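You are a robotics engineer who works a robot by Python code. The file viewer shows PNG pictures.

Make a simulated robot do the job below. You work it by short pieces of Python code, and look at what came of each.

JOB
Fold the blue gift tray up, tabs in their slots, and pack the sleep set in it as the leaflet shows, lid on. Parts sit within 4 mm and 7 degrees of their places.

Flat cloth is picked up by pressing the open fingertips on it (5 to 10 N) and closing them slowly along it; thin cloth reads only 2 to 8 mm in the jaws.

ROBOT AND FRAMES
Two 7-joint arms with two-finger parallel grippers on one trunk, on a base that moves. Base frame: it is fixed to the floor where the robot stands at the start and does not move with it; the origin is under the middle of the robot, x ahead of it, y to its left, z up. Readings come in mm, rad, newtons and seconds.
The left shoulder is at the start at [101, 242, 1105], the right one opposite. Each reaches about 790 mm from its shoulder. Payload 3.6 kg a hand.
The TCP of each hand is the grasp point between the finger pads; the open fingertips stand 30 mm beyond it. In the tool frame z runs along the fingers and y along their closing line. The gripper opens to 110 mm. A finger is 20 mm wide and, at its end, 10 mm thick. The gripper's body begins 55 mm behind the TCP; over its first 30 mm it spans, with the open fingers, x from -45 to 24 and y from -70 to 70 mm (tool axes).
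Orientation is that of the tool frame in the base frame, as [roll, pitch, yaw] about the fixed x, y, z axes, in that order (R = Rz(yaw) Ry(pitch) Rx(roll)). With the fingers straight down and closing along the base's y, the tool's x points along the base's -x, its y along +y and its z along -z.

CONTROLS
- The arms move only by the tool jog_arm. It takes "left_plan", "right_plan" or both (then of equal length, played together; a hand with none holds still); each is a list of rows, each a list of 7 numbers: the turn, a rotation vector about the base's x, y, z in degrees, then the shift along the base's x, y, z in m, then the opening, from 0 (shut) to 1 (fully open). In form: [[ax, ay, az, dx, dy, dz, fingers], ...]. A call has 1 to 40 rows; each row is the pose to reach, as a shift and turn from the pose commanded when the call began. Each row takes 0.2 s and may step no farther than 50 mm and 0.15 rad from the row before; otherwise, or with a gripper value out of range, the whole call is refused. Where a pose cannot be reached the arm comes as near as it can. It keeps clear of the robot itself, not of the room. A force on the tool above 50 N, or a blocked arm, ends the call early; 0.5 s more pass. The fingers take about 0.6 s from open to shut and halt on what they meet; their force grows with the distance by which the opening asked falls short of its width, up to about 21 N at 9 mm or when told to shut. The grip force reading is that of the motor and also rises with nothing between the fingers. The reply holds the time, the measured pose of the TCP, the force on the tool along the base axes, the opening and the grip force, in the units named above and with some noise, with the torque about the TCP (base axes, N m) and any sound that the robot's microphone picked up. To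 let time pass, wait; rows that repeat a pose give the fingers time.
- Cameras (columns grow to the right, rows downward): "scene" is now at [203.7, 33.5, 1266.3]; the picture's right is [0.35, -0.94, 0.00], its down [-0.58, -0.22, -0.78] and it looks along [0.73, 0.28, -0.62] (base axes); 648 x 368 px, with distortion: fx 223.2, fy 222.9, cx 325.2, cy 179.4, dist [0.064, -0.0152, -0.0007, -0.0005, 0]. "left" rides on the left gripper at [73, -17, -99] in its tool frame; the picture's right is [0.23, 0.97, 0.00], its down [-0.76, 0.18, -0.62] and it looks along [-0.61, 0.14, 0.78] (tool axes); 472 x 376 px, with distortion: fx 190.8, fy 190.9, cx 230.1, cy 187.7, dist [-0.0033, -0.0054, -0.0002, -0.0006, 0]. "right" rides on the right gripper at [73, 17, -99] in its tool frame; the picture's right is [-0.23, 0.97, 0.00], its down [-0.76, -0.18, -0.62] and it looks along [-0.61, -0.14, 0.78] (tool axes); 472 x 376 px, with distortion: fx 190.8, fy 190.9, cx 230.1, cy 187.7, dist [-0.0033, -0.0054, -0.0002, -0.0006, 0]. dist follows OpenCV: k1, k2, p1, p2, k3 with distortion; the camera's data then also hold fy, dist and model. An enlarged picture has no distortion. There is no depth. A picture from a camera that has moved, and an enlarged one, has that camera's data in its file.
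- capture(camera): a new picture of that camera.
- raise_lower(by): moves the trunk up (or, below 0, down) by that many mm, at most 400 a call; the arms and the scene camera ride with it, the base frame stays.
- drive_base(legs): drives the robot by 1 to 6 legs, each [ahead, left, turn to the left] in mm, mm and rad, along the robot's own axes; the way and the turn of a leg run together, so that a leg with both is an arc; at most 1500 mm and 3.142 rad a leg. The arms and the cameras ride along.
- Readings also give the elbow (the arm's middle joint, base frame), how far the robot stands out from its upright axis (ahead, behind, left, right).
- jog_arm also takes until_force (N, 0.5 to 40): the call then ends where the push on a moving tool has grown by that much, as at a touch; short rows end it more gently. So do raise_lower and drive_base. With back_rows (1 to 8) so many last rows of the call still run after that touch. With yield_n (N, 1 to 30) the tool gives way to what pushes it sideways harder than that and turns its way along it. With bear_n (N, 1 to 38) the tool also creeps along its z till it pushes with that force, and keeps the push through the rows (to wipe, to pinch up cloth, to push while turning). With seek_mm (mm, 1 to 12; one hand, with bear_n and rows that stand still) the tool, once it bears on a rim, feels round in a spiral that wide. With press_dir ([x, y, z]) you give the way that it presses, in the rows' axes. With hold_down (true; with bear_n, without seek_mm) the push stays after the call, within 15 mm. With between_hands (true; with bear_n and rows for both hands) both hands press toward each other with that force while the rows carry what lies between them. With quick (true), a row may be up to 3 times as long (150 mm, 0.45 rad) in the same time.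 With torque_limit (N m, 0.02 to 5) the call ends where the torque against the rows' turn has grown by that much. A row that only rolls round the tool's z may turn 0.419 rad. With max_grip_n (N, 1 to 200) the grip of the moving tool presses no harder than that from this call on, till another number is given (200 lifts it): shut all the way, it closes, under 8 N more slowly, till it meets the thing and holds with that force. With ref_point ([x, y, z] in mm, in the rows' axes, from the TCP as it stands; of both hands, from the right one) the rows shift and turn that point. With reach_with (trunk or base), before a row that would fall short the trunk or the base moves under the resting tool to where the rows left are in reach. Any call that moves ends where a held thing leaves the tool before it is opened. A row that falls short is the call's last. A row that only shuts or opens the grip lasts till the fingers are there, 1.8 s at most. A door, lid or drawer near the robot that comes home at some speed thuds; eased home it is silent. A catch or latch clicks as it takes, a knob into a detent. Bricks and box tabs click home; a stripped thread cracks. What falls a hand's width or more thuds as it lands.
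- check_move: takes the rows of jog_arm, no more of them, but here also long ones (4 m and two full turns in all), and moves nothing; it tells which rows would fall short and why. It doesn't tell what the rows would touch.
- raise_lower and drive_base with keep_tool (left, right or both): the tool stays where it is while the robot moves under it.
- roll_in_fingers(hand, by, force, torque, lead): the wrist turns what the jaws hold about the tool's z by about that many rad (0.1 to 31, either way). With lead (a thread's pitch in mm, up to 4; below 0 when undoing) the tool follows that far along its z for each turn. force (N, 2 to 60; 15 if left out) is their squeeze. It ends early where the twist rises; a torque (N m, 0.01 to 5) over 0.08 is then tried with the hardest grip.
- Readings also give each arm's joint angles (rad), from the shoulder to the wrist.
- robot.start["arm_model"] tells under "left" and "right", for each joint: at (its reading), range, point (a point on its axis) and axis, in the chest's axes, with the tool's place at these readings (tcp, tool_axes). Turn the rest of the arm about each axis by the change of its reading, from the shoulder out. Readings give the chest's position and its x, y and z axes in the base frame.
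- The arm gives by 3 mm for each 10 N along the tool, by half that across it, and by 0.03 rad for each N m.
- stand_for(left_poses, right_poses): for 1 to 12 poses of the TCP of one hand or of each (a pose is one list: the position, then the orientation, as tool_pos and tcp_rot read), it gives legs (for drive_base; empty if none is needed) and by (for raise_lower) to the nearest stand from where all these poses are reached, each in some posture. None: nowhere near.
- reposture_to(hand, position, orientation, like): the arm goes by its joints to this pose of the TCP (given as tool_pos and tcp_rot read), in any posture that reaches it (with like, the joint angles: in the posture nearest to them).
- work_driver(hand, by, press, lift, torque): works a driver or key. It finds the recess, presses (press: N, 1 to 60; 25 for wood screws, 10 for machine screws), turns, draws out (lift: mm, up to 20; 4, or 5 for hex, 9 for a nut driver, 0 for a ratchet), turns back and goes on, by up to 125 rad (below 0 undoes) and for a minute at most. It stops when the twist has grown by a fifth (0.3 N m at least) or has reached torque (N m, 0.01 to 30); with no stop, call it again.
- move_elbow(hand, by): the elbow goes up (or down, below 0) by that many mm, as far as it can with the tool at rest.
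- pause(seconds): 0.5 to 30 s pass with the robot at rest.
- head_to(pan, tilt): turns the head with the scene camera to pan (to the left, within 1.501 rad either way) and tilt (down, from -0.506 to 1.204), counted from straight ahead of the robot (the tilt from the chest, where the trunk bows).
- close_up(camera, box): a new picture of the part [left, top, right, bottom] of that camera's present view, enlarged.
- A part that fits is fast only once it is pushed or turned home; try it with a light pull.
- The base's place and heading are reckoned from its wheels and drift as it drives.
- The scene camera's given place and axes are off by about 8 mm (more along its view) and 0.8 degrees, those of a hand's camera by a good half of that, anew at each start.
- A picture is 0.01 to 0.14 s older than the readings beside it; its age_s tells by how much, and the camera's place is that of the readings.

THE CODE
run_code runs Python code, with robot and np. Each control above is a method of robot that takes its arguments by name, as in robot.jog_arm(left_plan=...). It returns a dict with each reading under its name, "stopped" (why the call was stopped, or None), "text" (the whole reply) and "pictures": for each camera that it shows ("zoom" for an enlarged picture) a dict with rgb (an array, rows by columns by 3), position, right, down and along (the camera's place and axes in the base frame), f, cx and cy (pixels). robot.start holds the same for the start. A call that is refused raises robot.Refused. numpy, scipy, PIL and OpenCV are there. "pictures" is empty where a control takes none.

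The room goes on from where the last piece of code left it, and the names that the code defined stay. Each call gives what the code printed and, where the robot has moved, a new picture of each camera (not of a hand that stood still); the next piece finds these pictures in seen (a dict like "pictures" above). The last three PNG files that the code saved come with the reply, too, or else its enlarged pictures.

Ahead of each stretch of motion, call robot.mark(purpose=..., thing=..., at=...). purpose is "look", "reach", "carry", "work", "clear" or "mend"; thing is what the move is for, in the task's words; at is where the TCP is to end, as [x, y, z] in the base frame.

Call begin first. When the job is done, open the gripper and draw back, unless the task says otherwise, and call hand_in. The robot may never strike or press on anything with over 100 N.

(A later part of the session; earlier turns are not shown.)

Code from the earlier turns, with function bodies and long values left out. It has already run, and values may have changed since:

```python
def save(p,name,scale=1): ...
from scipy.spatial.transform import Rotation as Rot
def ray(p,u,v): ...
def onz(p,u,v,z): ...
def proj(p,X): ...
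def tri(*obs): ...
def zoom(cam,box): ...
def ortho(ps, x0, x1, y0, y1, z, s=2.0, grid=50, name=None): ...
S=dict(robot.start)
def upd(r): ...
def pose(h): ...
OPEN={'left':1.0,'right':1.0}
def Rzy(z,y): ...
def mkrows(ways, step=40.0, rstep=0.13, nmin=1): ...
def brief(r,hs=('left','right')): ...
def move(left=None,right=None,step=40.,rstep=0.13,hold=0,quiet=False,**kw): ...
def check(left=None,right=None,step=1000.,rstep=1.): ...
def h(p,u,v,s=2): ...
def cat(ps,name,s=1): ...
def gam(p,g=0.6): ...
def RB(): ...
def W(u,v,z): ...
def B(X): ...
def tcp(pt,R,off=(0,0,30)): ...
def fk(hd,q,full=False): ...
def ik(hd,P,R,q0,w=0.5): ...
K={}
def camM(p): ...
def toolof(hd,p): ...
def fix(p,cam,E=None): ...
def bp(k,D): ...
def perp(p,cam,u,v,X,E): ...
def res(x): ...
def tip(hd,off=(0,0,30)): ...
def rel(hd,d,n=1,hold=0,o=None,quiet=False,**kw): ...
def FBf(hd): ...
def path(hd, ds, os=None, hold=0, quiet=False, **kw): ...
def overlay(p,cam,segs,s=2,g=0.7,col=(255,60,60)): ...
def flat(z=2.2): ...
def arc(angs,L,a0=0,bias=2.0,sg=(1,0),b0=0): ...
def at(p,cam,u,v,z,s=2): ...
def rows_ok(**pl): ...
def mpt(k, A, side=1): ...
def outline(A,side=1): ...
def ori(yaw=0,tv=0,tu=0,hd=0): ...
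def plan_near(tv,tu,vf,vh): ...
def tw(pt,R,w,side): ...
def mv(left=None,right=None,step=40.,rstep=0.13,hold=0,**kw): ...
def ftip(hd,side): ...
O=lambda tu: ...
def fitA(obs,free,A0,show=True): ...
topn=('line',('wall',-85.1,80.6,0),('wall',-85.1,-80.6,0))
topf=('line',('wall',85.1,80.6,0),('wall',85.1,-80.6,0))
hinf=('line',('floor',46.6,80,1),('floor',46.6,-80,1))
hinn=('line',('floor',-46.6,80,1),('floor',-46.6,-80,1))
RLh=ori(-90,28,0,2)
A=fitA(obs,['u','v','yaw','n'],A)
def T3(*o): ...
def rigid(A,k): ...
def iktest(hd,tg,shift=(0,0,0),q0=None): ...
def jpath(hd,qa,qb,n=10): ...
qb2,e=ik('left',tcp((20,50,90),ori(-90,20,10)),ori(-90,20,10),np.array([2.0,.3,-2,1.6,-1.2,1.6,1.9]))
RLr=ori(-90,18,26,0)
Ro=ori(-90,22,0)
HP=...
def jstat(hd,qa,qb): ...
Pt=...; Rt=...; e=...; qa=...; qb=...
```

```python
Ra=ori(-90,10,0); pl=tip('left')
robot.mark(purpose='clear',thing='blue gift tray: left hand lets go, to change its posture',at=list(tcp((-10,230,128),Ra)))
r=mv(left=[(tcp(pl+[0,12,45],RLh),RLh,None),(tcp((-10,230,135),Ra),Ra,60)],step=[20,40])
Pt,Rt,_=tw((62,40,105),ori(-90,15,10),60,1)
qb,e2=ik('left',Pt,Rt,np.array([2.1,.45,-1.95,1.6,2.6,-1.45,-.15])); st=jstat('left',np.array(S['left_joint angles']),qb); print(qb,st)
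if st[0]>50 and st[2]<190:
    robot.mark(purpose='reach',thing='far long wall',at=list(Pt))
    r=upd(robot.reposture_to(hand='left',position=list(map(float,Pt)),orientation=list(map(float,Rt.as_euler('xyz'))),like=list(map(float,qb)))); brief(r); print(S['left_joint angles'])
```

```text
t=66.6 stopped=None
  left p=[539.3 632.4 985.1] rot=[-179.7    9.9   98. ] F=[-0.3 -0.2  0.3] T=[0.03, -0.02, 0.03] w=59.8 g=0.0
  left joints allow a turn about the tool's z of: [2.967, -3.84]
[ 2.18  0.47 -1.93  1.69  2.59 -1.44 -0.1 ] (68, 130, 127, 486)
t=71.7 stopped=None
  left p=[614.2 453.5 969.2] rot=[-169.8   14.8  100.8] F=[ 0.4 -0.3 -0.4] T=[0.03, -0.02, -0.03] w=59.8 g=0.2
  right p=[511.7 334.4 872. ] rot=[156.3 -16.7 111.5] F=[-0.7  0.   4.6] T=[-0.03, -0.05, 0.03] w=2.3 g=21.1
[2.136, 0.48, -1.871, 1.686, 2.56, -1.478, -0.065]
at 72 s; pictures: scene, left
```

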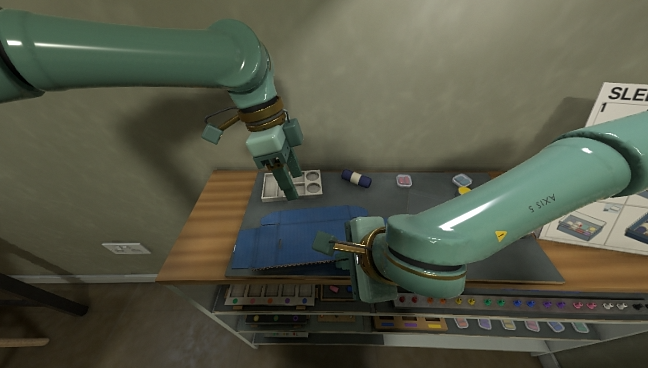

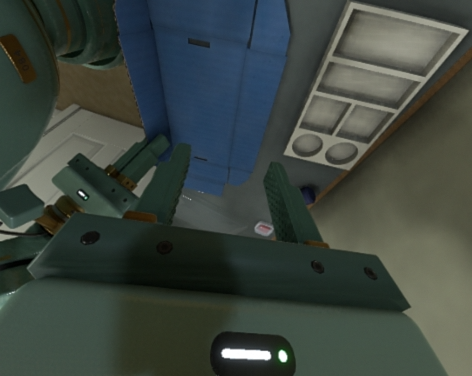

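```python
K['l_ins2']=zoom('left',[265,0,472,185])
Rg0=ori(-90,-18,-23.5,0); Rm=ori(-90,-18,-23,3.5)
robot.mark(purpose='reach',thing='far long wall: lift the blank and get a finger beyond its edge',at=list(tw((76,24,45),RLr,60,1)[0]))
r=mv(left=[tw((70,32,78),ori(-90,16,19),60,1),tw((76,24,45),RLr,60,1)],
     right=[(tcp((-71.3,-44,31),Rm),Rm,None),(tcp((-72,-36,47),Rg0),Rg0,None)],step=11,rstep=.08)
print(ftip('left',1),tip('right'),FBf('right'))
A.update(u=-20,v=4,yaw=0,z=31,ry=3)
g1=zoom('right',[150,0,420,230]); g2=zoom('left',[60,0,360,230]); cat([overlay(g1,'right',outline(A,1)),overlay(g2,'left',outline(A,1))],'g.png')
```

```text
t=74.4 stopped=None
  left p=[639.2 444.6 914.4] rot=[-152.9   16.2  106. ] F=[-0.1 -0.4 -0.1] T=[0.0, 0.08, 0.01] w=59.8 g=0.0
  right p=[506.6 345.  901.7] rot=[156.  -16.3 105.3] F=[-0.5  0.9 -0.2] T=[-0.03, 0.01, -0.03] w=2.3 g=21.6
  left joints allow a turn about the tool's z of: [3.665, -3.142] | right joints allow a turn about the tool's z of: [3.316, -4.538]
[75.84 24.92 45.66] [-72.75 -36.28  45.4 ] [-0.37  0.96 -0.2 ]
at 74 s; pictures: scene, right, left, g.png
```

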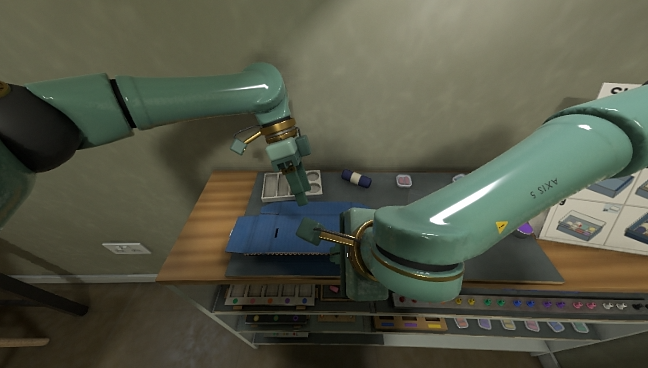

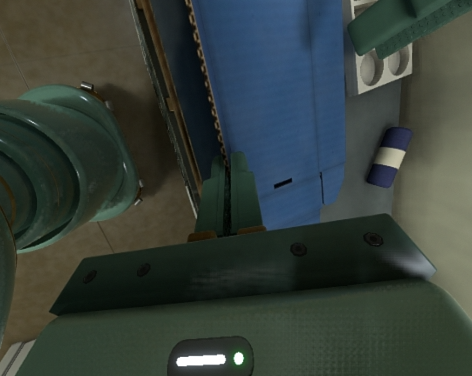

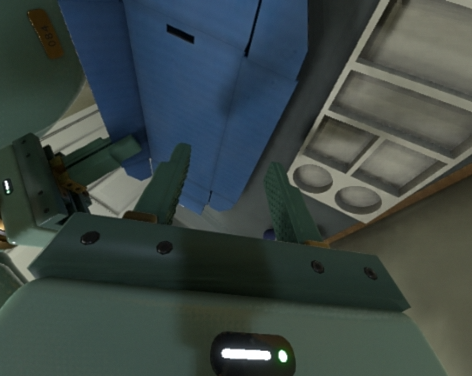

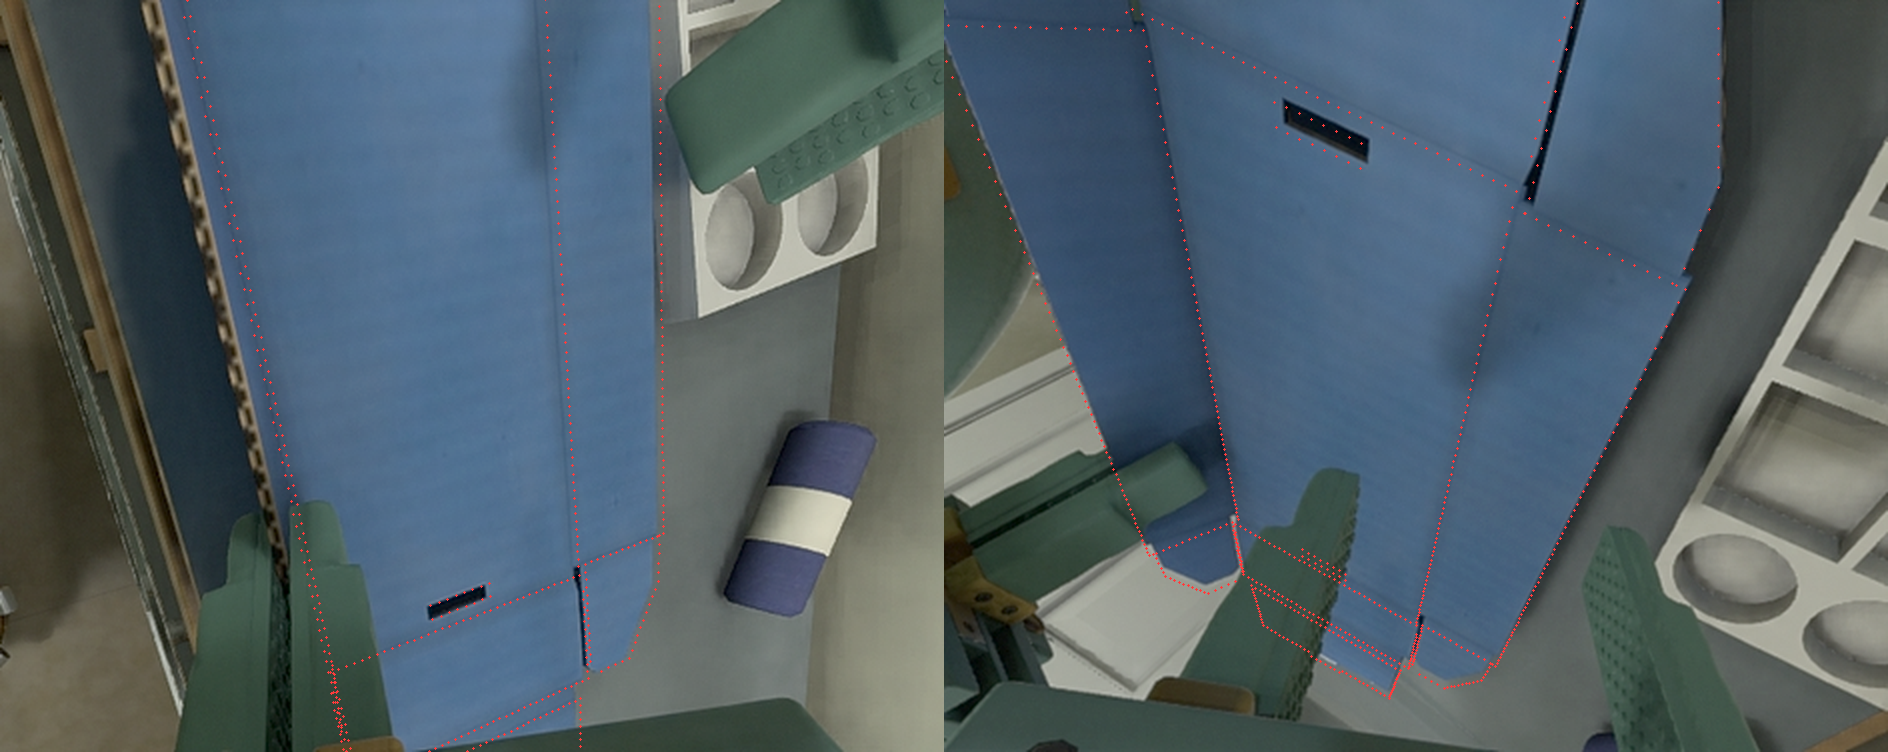

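```python
obs=[(('floor',-10.9,74.8),'left',h(g2,1283-944,122)),(('floor',10.9,74.8),'left',h(g2,1367-944,162)),(('wall',85.1,80.6),'left',h(g2,1690-944,285)),(('wall',85.1,-80.6),'left',h(g2,1497-944,665)),(('floor',46.6,83.6),'left',h(g2,1523-944,191)),(('floor',-46.6,-80.6),'left',h(g2,1237-944,517)),
(('floor',-10.9,-79.3),'right',h(g1,429,620)),(('floor',10.9,-79.3),'right',h(g1,486,599)),(('wall',85.1,-80.6),'right',h(g1,659,536)),(hinf,'right',h(g1,540,0)),(topn,'right',h(g1,150,10)),(topn,'right',h(g1,263,490))]
A=fitA(obs,['u','v','z','yaw','rx','ry','n'],A)
print(mpt(('wall',85.1,20,-1),A),mpt(('wall',-46.6,-40,0),A))
```

```text
{'u': -20.1, 'v': 4.0, 'z': 29.0, 'yaw': -0.2, 'rx': -0.5, 'ry': 2.9, 'n': 63.5} res [0.9 1.  0.6 0.7 0.6 0.5 0.7 1.1 0.9 0.4 0.  0. ]
[64.86 23.67 23.19] [-66.78 -35.9   31.63]
at 74 s; pictures: none, as the robot has not moved
```

```python
pr=tip('right'); pL=tw((57.7,24,9),RLr,70,1)
robot.mark(purpose='reach',thing='far long wall: finger under its edge',at=list(pL[0]))
r=mv(left=[tw((71,24,24),RLr,70,1),pL,pL],right=[(None,None,None),(None,None,None),(W(*(B(pose('right')[0])+[2,0,-29])),None,None)],step=[8,7,7],hold=1)
print(ftip('left',1),tip('right'),FBf('right'),FBf('left'))
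A.update(u=-19.2,z=9.8,ry=-9.3,n=75)
g1=zoom('right',[150,0,420,230]); g2=zoom('left',[60,0,360,230]); cat([overlay(g1,'right',outline(A,1)),overlay(g2,'left',outline(A,1))],'g.png')
```

```text
t=76.9 stopped=None
  left p=[617.4 440.7 879.9] rot=[-153.1   16.2  106.6] F=[ 4.   1.  -0.2] T=[-0.01, -0.13, 0.03] w=70.3 g=1.3
  right p=[505.5 343.7 872.8] rot=[156.2 -16.2 105.8] F=[-3.1 -0.9 -0.9] T=[-0.03, 0.09, 0.22] w=2.3 g=20.8
  left joints allow a turn about the tool's z of: [3.84, -3.316] | right joints allow a turn about the tool's z of: [3.142, -4.363]
[58.69 24.38  8.93] [-74.23 -37.37  16.43] [-3.2  -0.45 -0.9 ] [ 4.1   0.42 -0.2 ]
at 77 s; pictures: scene, right, left, g.png
```

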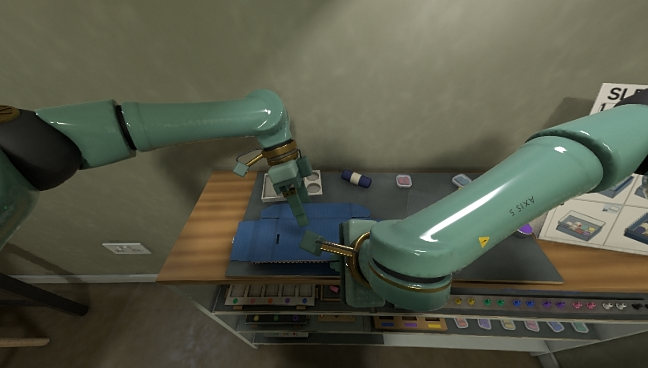

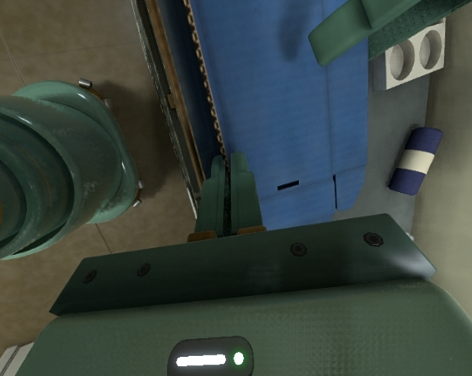

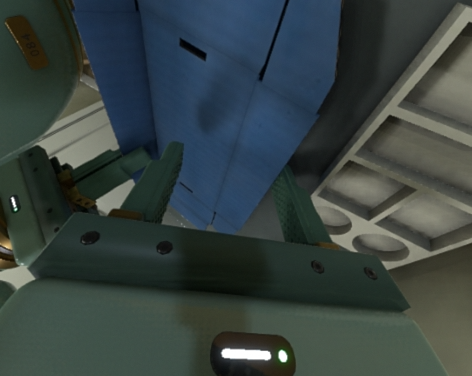

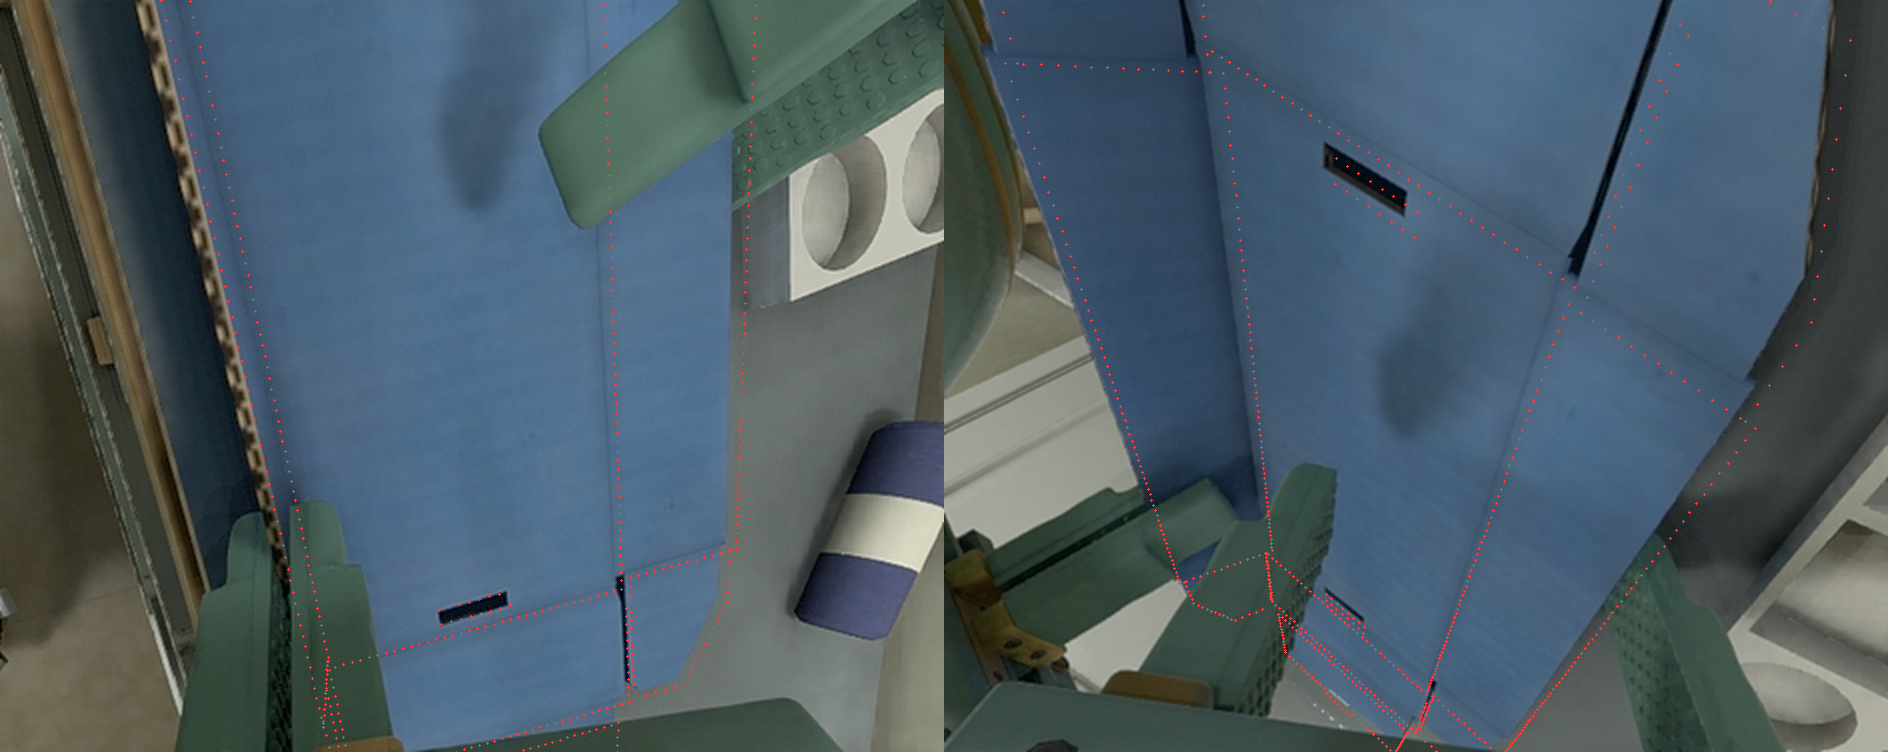

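```python
obs=[(('floor',-10.9,74.8),'left',h(g2,1324-944,166)),(('floor',10.9,74.8),'left',h(g2,1405-944,217)),(('wall',85.1,80.6),'left',h(g2,1754-944,382)),(('floor',46.6,83.6),'left',h(g2,1567-944,262)),(('floor',-46.6,80.6),'left',h(g2,1195-944,58)),(('floor',10.9,-79.3),'left',h(g2,1364-944,624)),
(('floor',-10.9,-79.3),'right',h(g1,440,625)),(('floor',10.9,-79.3),'right',h(g1,508,604)),(('wall',85.1,-80.6),'right',h(g1,725,549)),(hinf,'right',h(g1,588,0)),(topn,'right',h(g1,148,10)),(topn,'right',h(g1,263,490))]
A=fitA(obs,['u','v','z','yaw','rx','ry','n'],A)
print(mpt(('wall',85.1,20,-1),A),mpt(('wall',-46.6,-40,0),A),mpt(('wall',-46.6,80,0),A),mpt(('wall',-85.1,-40,-1),A))
```

```text
{'u': -21.7, 'v': 5.4, 'z': 9.6, 'yaw': 0.7, 'rx': -1.1, 'ry': -6.8, 'n': 75.5} res [0.7 0.4 1.8 0.5 0.3 2.6 1.  0.9 3.6 1.1 0.1 0.1]
[62.75 26.33 17.95] [-67.59 -35.18   4.73] [-68.74  84.8    2.52] [-82.94 -34.67  40.06]
at 77 s; pictures: none, as the robot has not moved
```

```python
OR=lambda tu: ori(-90,-18,tu,0.5)
pL0=pose('left')[0]; lw=lambda du,dz=0:(pL0+RB().apply([du,0,dz]),None,None)
robot.mark(purpose='work',thing='blue gift tray: press the floor down with the far wall on the left finger',at=list(tw((-87.5,-36,9),OR(3),57,-1)[0]))
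r=mv(right=[tw((-81,-37,18),OR(-16),22,-1),tw((-85,-36.5,19),OR(-6),44,-1),tw((-87.5,-36,20),OR(3),57,-1),tw((-87.5,-36,8),OR(3),57,-1)],
     left=[lw(0),lw(0),lw(-0.5),lw(-4)],step=[5,5,5,3],rstep=.06)
print(ftip('left',1),ftip('right',1),FBf('right'),FBf('left'))
A.update(z=1.7,ry=0,rx=0,n=67.5,f=26)
g1=zoom('right',[150,0,420,230]); g2=zoom('left',[60,0,360,230]); cat([overlay(g1,'right',outline(A,1)),overlay(g2,'left',outline(A,1))],'g.png')
```

```text
t=79.7 stopped=None
  left p=[613.4 441.3 878.9] rot=[-152.9   15.8  106.7] F=[ 2.4  0.4 -2.5] T=[0.09, -0.03, 0.05] w=70.7 g=2.4
  right p=[535.5 351.9 867.6] rot=[-177.7  -17.9   97.2] F=[-2.9 -0.5  8.8] T=[0.06, -0.21, 0.0] w=56.6 g=0.0
  left joints allow a turn about the tool's z of: [3.84, -3.316] | right joints allow a turn about the tool's z of: [3.84, -2.793]
[54.86 25.81  7.72] [-27.12 -33.57   7.99] [-2.94 -0.08  8.8 ] [ 2.43  0.05 -2.5 ]
at 80 s; pictures: scene, right, left, g.png
```

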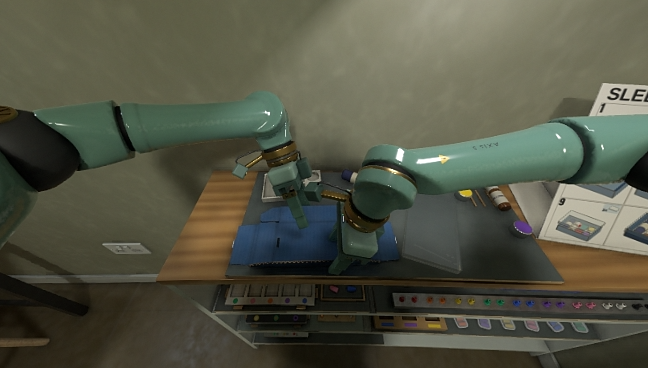

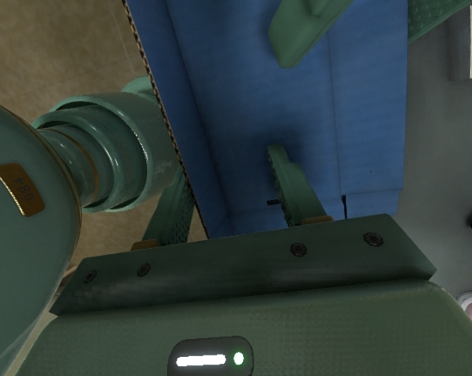

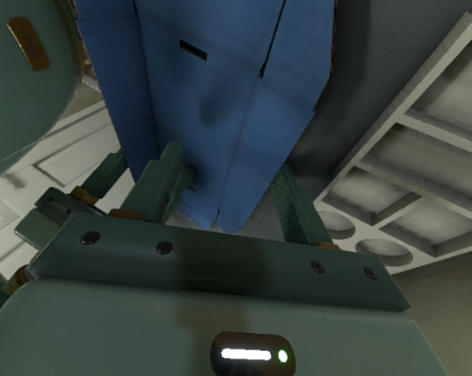

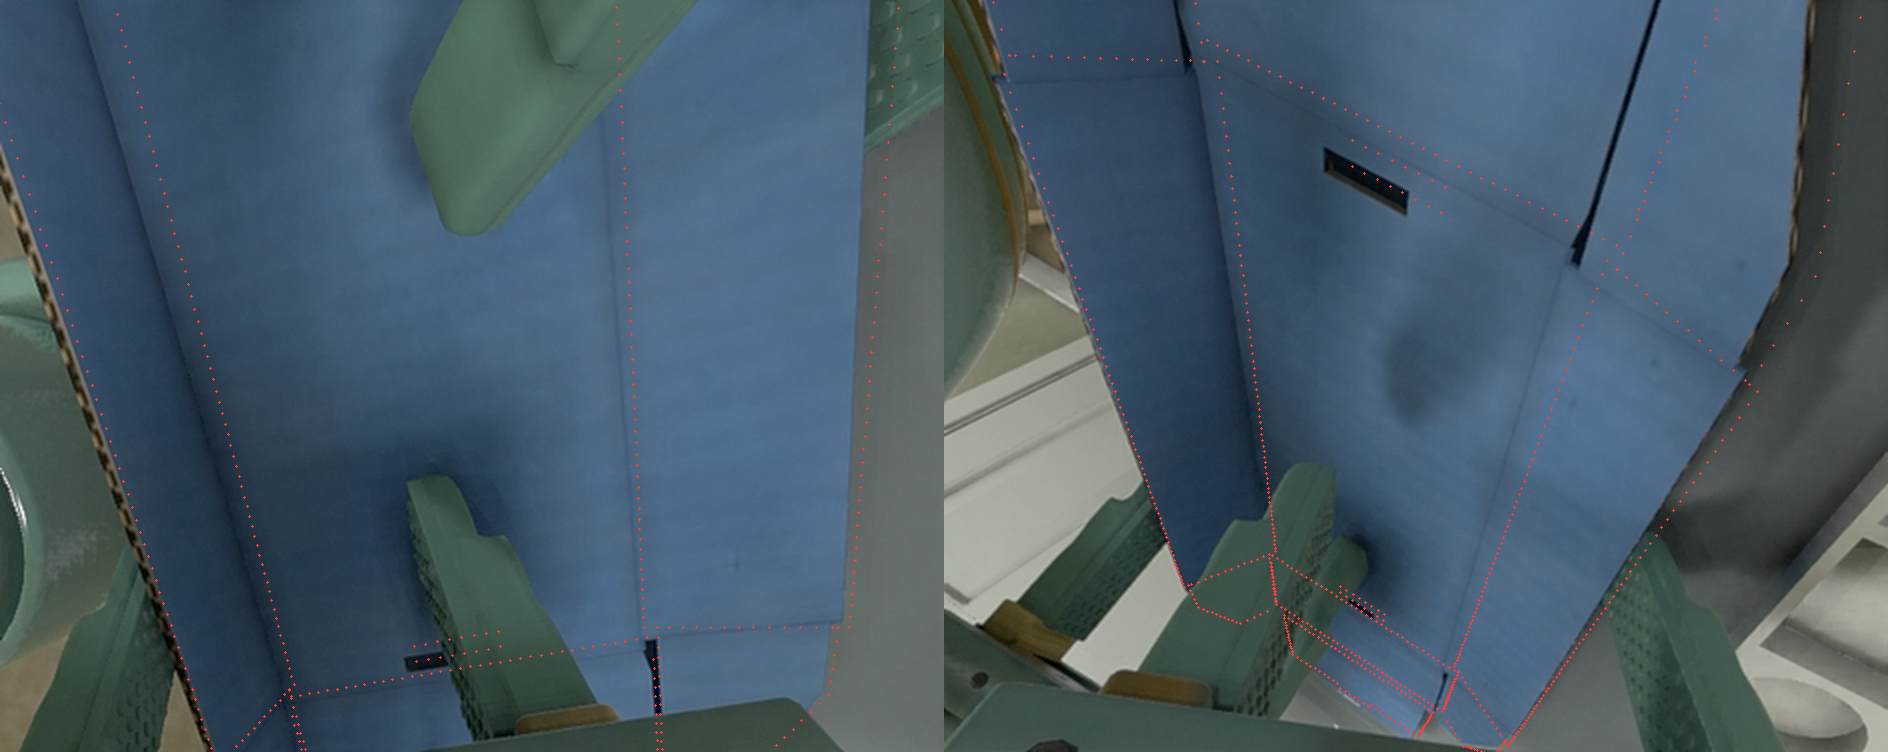

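```python
robot.mark(purpose='work',thing='blue gift tray: hold the floor down',at=list(pose('right')[0]))
r=upd(robot.jog_arm(right_plan=[[0,0,0,0,0,0,OPEN['right']]]*6,bear_n=27,press_dir=[0,0,-1],hold_down=True)); brief(r)
print(ftip('left',1),ftip('right',1),FBf('right'),FBf('left'))
A.update(u=-25,yaw=1.8,v=4)
g1=zoom('right',[150,0,420,230]); g2=zoom('left',[60,0,360,230]); cat([overlay(g1,'right',outline(A,1)),overlay(g2,'left',outline(A,1))],'g.png')
```

```text
t=81.1 stopped=None
  left p=[612.2 441.  878.2] rot=[-152.9   15.7  106.7] F=[ 3.9  1.9 -3.8] T=[0.14, 0.0, 0.09] w=71.0 g=2.9
  right p=[535.2 352.  865.4] rot=[-178.8  -18.4   97.5] F=[-3.6 -0.7 26.4] T=[0.1, -0.65, 0.0] w=55.9 g=0.0
  right joints allow a turn about the tool's z of: [3.84, -2.793]
[53.75 25.77  6.93] [-27.18 -33.23   6.39] [-3.66 -0.18 26.4 ] [ 4.13  1.33 -3.8 ]
at 81 s; pictures: scene, right, g.png
```

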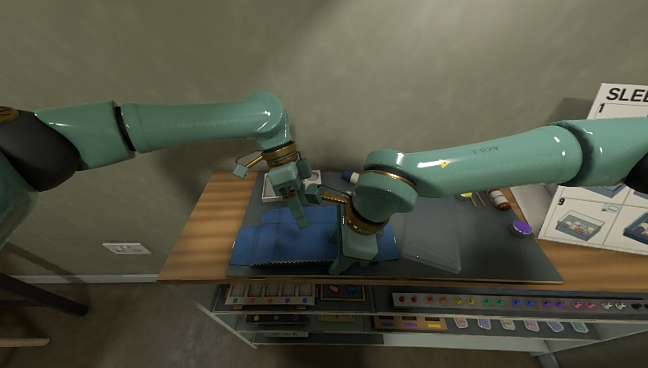

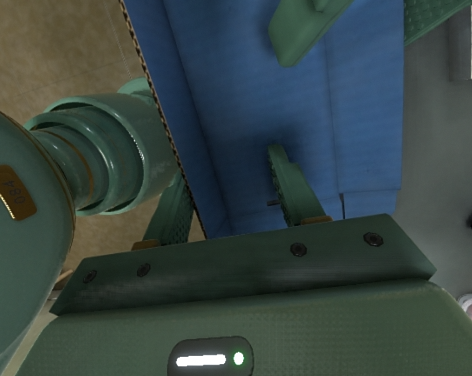

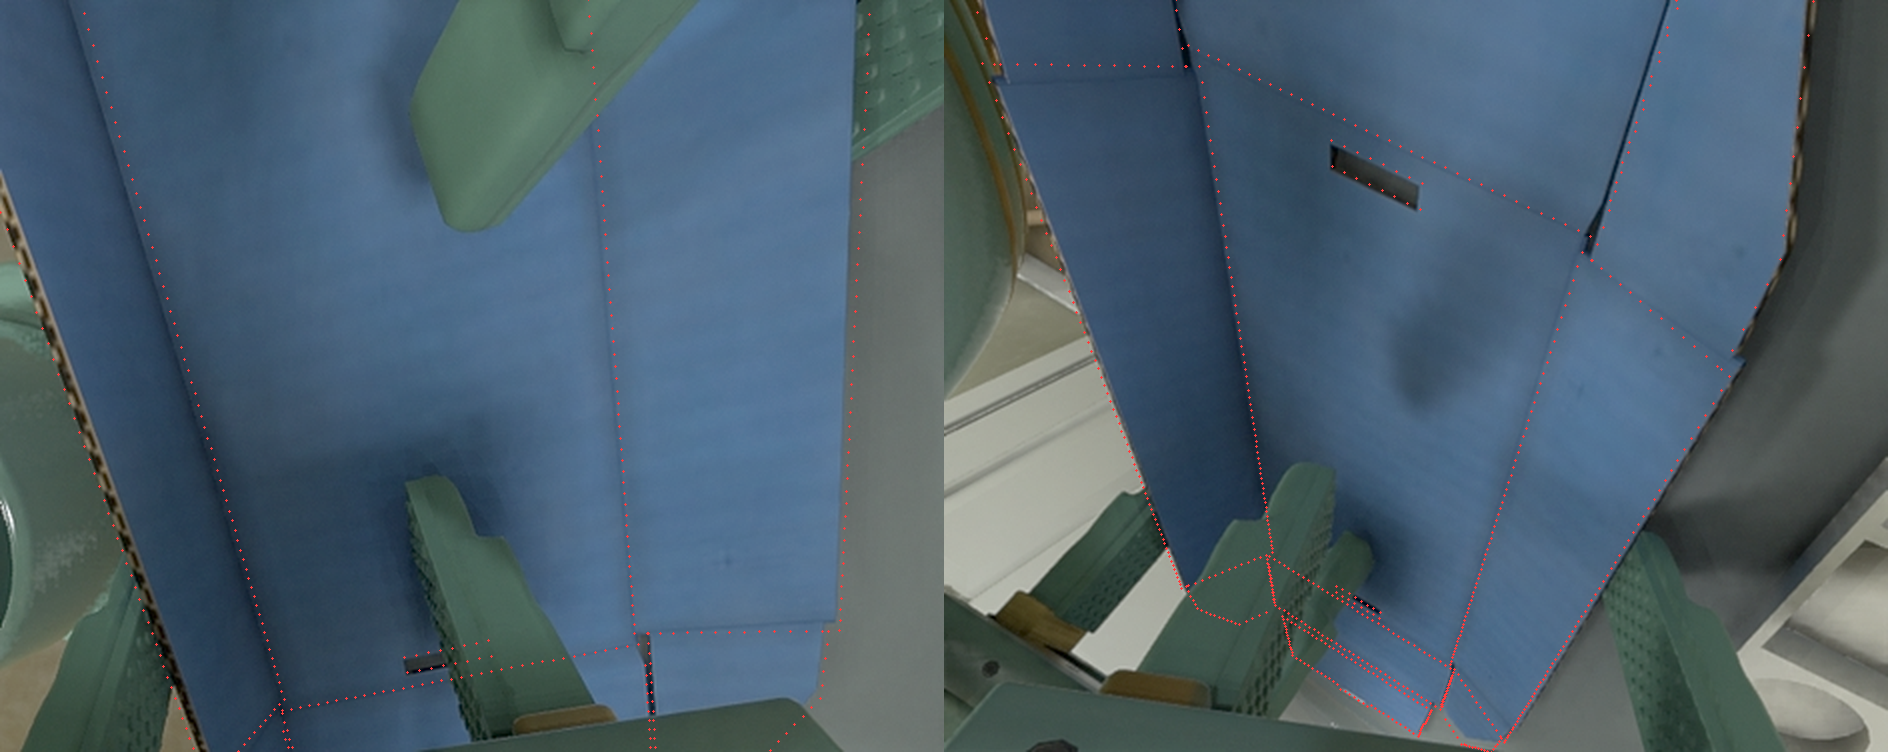

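```python
hu=21.0; OL=lambda tv,tu: ori(-90,tv,tu,1.8)
ways=[tw((hu+d,26,z),OL(tv,tu),w,1) for d,z,tv,tu,w in[(27.5,11.5,18,25,66),(22,16,19,22,58),(15,21,21,17,48),(7,26,24,9,36),(-1,30,26,0,26),(-11,29,26,0,26),(-19.5,24,26,0,26)]]
robot.mark(purpose='work',thing='far long wall: fold up and press the crease over',at=list(ways[-1][0]))
r=mv(left=ways,step=6,rstep=.08,hold=2)
print(ftip('left',1),FBf('right'),FBf('left'))
A.update(f=132)
g1=zoom('right',[150,0,420,230]); g2=zoom('left',[60,0,360,230]); cat([overlay(g1,'right',outline(A,0)),overlay(g2,'left',outline(A,0))],'g.png')
```

```text
t=84.2 stopped=None
  left p=[566.7 437.5 882.8] rot=[179.5  26.5  99.4] F=[4.9 0.  2. ] T=[-0.02, -0.2, 0.05] w=27.6 g=2.7
  left joints allow a turn about the tool's z of: [3.316, -3.665]
[ 3.06 24.56 26.05] [-5.08 -0.89 25.1 ] [ 4.85 -0.7   2.  ]
at 84 s; pictures: scene, left, g.png
```

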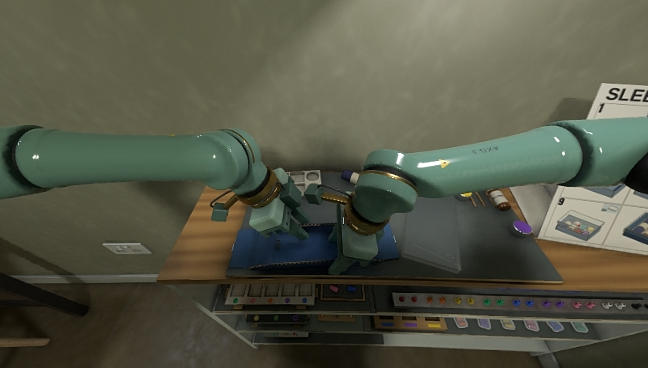

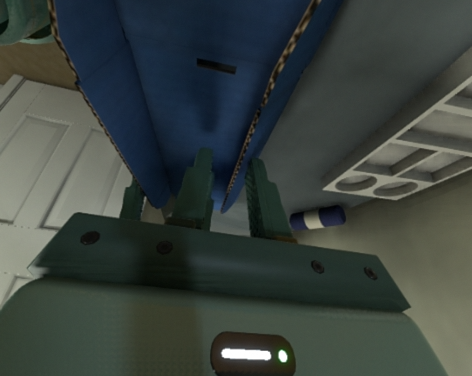

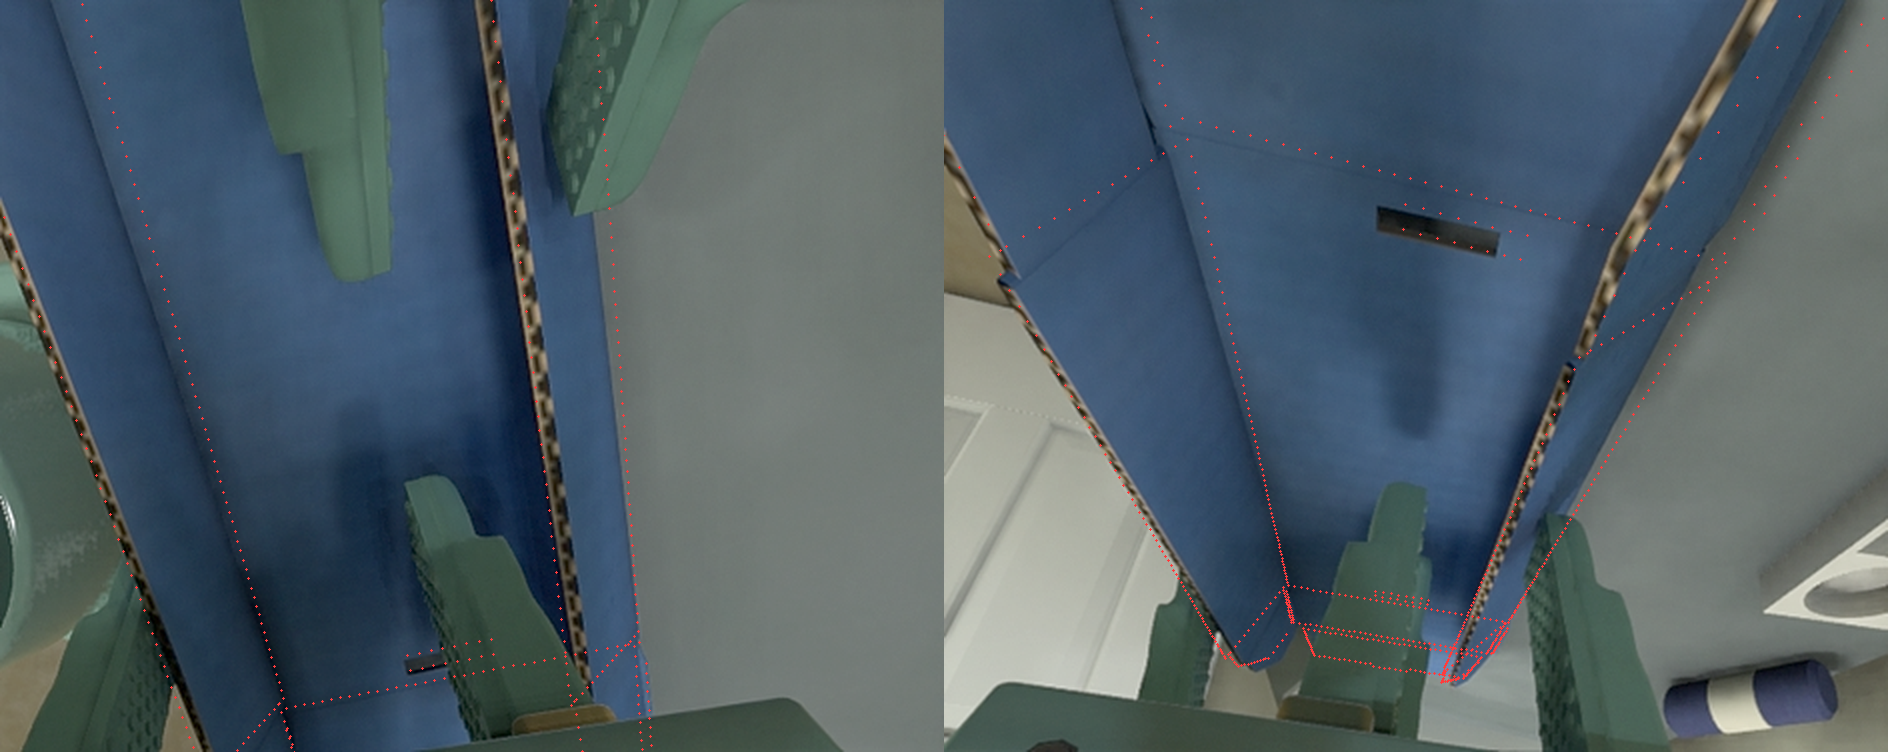

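```python
obs=[(('floor',-10.9,74.8),'left',h(g2,1376-944,229)),(('floor',10.9,74.8),'left',h(g2,1497-944,256)),(('wall',85.1,80.6,0),'left',h(g2,1571-944,367)),(('wall',-85.1,80.6,0),'left',h(g2,1002-944,281)),
(('floor',-10.9,-79.3),'right',h(g1,406,673)),(hinn,'right',h(g1,52,10)),(topf,'right',h(g1,485,10)),(topf,'right',h(g1,583,690)),(topn,'right',h(g1,128,540))]
A=fitA(obs,['u','v','yaw','n','f'],A)
def TL(u,v,z): return Rot.from_euler('z',A['yaw'],degrees=True).apply([u,v,0])+[A['u'],A['v'],z]
OL=lambda tv,tu=0: ori(-90,tv,tu,A['yaw'])
r=rel('left',(-1,0,-3.5),2)
print(ftip('left',1),FBf('left'))
ways=[tw(TL(38,30,29),OL(24,6),40,1),tw(TL(43,40,29),OL(20,12),75,1),tw(TL(43,48,29),OL(16,12),110,1),tw(TL(43,56,25),OL(14,2),110,1),(tcp(TL(0,80,14),OL(12)),OL(12),110),(tcp(TL(0,110,8.5),OL(12)),OL(12),110)]
robot.mark(purpose='reach',thing='left ears of the tray',at=list(ways[-1][0]))
r=mv(left=ways,step=9,rstep=.07)
print(tip('left'),FBf('right'),FBf('left'))
A.update(f=75,n=75)
g1=zoom('right',[60,0,420,230]); g2=zoom('left',[60,40,400,260]); cat([overlay(g1,'right',outline(A,0)),overlay(g2,'left',outline(A,0))],'g.png')
```

```text
{'u': -28.1, 'v': 3.7, 'yaw': 3.1, 'n': 77.5, 'f': 125.8} res [0.3 0.6 0.4 0.6 0.4 0.9 0.9 0.2 1. ]
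t=84.8 stopped=None
  left p=[564.9 436.5 881.9] rot=[179.6  26.5  99.2] F=[3.7 1.  4.3] T=[0.03, -0.18, 0.0] w=27.3 g=2.0
  right p=[533.  351.6 864.3] rot=[-178.7  -18.3   97.7] F=[-4.9 -1.4 27.9] T=[0.12, -0.67, -0.01] w=55.6 g=0.0
  left joints allow a turn about the tool's z of: [3.142, -3.665]
[ 0.93 23.78 25.14] [3.8  0.46 4.3 ]
t=89.5 stopped=None
  left p=[531.5 517.5 863. ] rot=[-179.6   11.9  101.6] F=[-0.8  0.8  0.4] T=[-0.02, 0.04, 0.02] w=110.1 g=0.0
  left joints allow a turn about the tool's z of: [3.316, -3.142]
[-34.54 115.59   3.65] [-4.41  0.23 27.9 ] [-0.68  0.91  0.4 ]
at 90 s; pictures: scene, left, g.png
```

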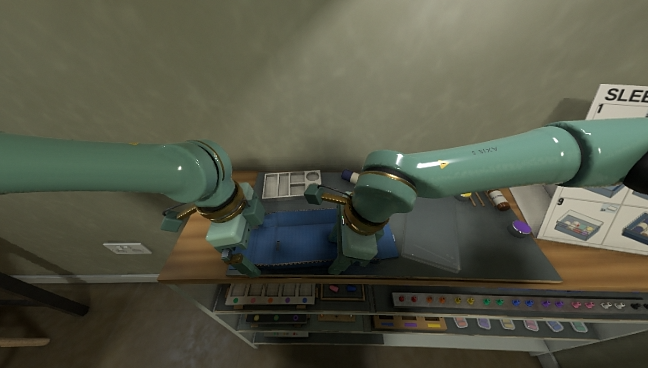

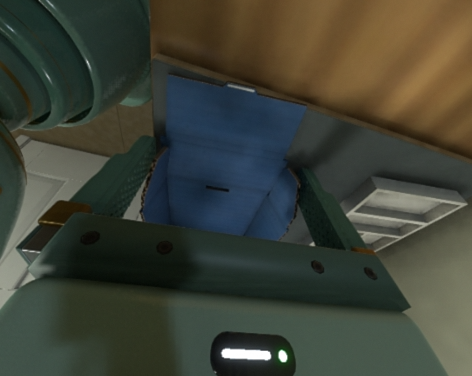

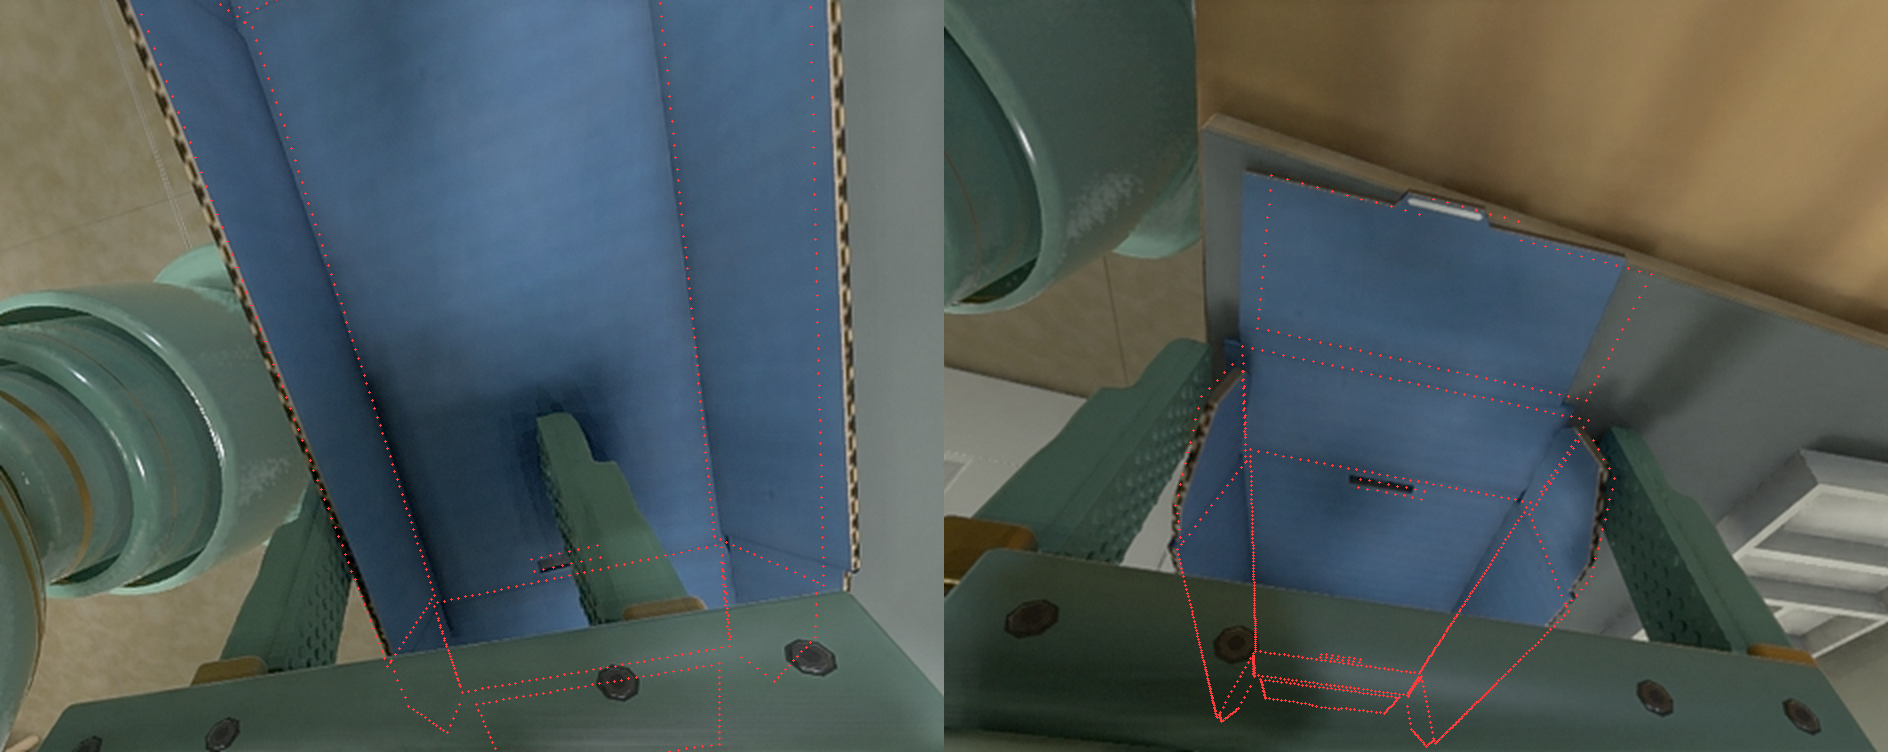

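```python
obs=[(('floor',-10.9,74.8),'left',h(g2,1349-944,482)),(('floor',10.9,74.8),'left',h(g2,1412-944,494)),(('inner',-41,166),'left',h(g2,1245-944,173)),(('inner',41,166),'left',h(g2,1625-944,259)),(('end',-47.9,123),'left',h(g2,1226-944,342)),(('wall',-85.1,80.6,0),'left',h(g2,1173-944,545)),
(('floor',-10.9,-79.3),'right',h(g1,539,572)),(('floor',46.6,-82),'right',h(g1,727,543)),(hinn,'right',h(g1,262,90)),(hinf,'right',h(g1,653,10)),(topf,'right',h(g1,836,10)),(('wall',85.1,-80.6,0),'right',h(g1,855,570)),(topn,'right',h(g1,125,10))]
A=fitA(obs,['u','v','yaw','n','f'],A)
R12=OL(12)
ways=[(tcp(TL(0,v+10,z),R12),R12,w) for v,z,w in[(100,8.5,104),(100,8.5,62),(93,8.5,48),(82,8.5,46),(70,8.5,48),(62,8.5,50)]]
robot.mark(purpose='work',thing='left ears: fold in',at=list(ways[-1][0]))
rows=[]
ways=[ways[0],(ways[1][0],R12,90),(ways[1][0],R12,76)]+ways[1:]
r=mv(left=ways,step=5,hold=1)
print(tip('left'),TL(0,72,8.5),FBf('right'),FBf('left'))
A.update(eLn=130,eLf=130)
g1=zoom('right',[60,0,420,230]); g2=zoom('left',[100,60,360,250]); cat([gam(g1,.7),overlay(g2,'left',outline(A,0))],'g.png')
```

```text
{'u': -28.7, 'v': 4.4, 'yaw': 4.7, 'n': 76.0, 'f': 64.7} res [2.1 1.8 0.7 2.5 1.7 1.9 0.6 3.5 0.3 0.  0.3 1.9 0.7]
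t=94.0 stopped=None
  left p=[537.2 479.5 869.6] rot=[-179.9   11.9  102.8] F=[-1.3  1.4 -0.3] T=[0.07, 0.02, -0.02] w=50.2 g=0.0
  left joints allow a turn about the tool's z of: [3.491, -2.967]
[-34.02  77.21  10.24] [-34.59  76.15   8.5 ] [-5.03  0.83 27.  ] [-1.09  1.57 -0.3 ]
at 94 s; pictures: scene, left, g.png
```

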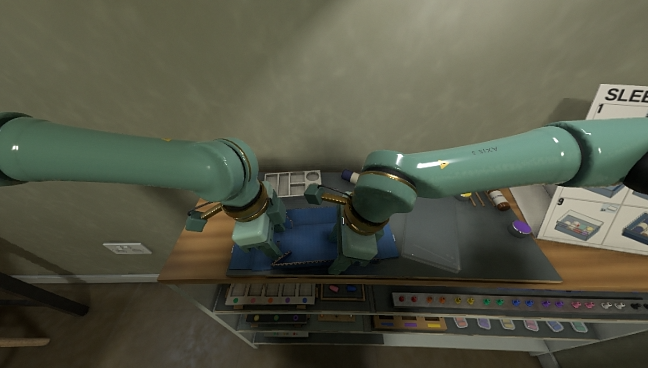

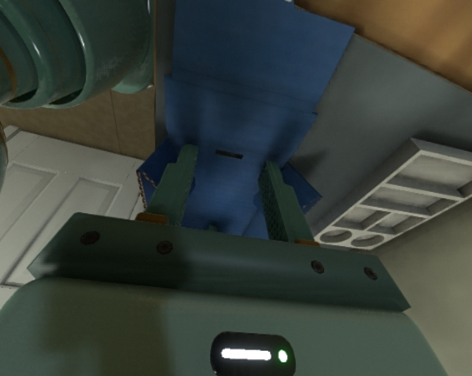

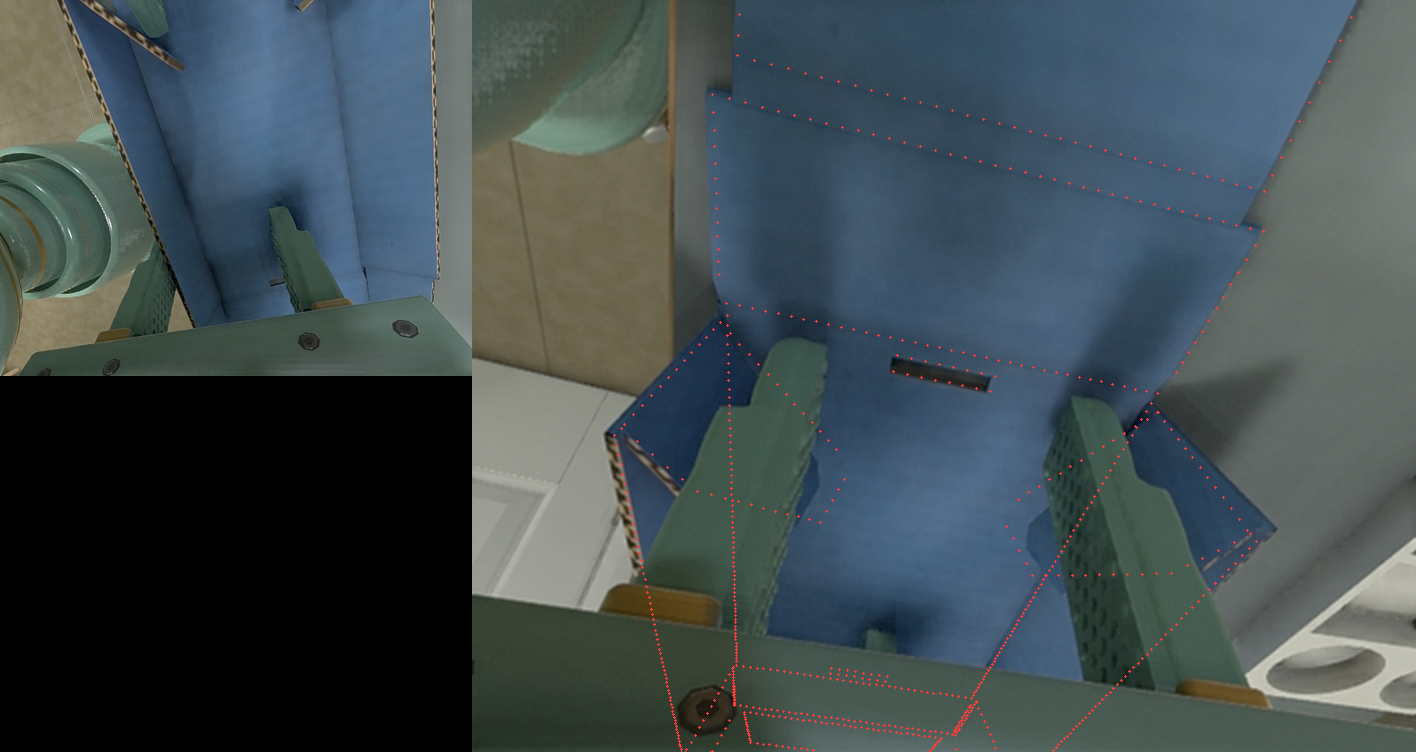

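```python
R28=OL(28)
ways=[(tcp(TL(0,100,20),R12),R12,48),(tcp(TL(0,104,48),OL(16)),OL(16),36),(tcp(TL(0,55,50),OL(24)),OL(24),20),(tcp(TL(0,20,28),R28),R28,20),(tcp(TL(0,18,11),R28),R28,20)]
robot.mark(purpose='reach',thing='blue gift tray: hold the floor with the left hand',at=list(ways[-1][0]))
r=mv(left=ways,step=[12,14,20,16,9])
r=upd(robot.jog_arm(left_plan=[[0,0,0,0,0,0,OPEN['left']]]*6,bear_n=25,press_dir=[0,0,-1],hold_down=True)); brief(r)
print(tip('left',(10,0,30)))
A.update(eLn=70,eLf=70)
g1=zoom('right',[60,0,420,230]); g2=zoom('left',[60,0,400,230]); cat([overlay(g1,'right',outline(A,0)),overlay(g2,'left',outline(A,0))],'g.png')
```

```text
t=97.3 stopped=None
  left p=[547.4 430.4 868.1] rot=[179.7  27.9 102.9] F=[ 0.1  0.2 -0.4] T=[-0.01, -0.01, 0.01] w=20.4 g=0.1
  left joints allow a turn about the tool's z of: [3.316, -2.793]
t=98.6 stopped=None
  left p=[546.9 431.4 863.7] rot=[179.6  28.5 102.7] F=[-1.3  2.2 25.3] T=[-0.13, 0.1, -0.03] w=20.2 g=0.2
  right p=[533.1 351.9 864.2] rot=[-179.1  -18.4   97.8] F=[-2.2 -0.6 26.3] T=[0.1, -0.73, 0.01] w=56.3 g=0.2
  left joints allow a turn about the tool's z of: [3.142, -2.793]
[-31.09  28.86   2.57]
at 99 s; pictures: scene, left, g.png
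```

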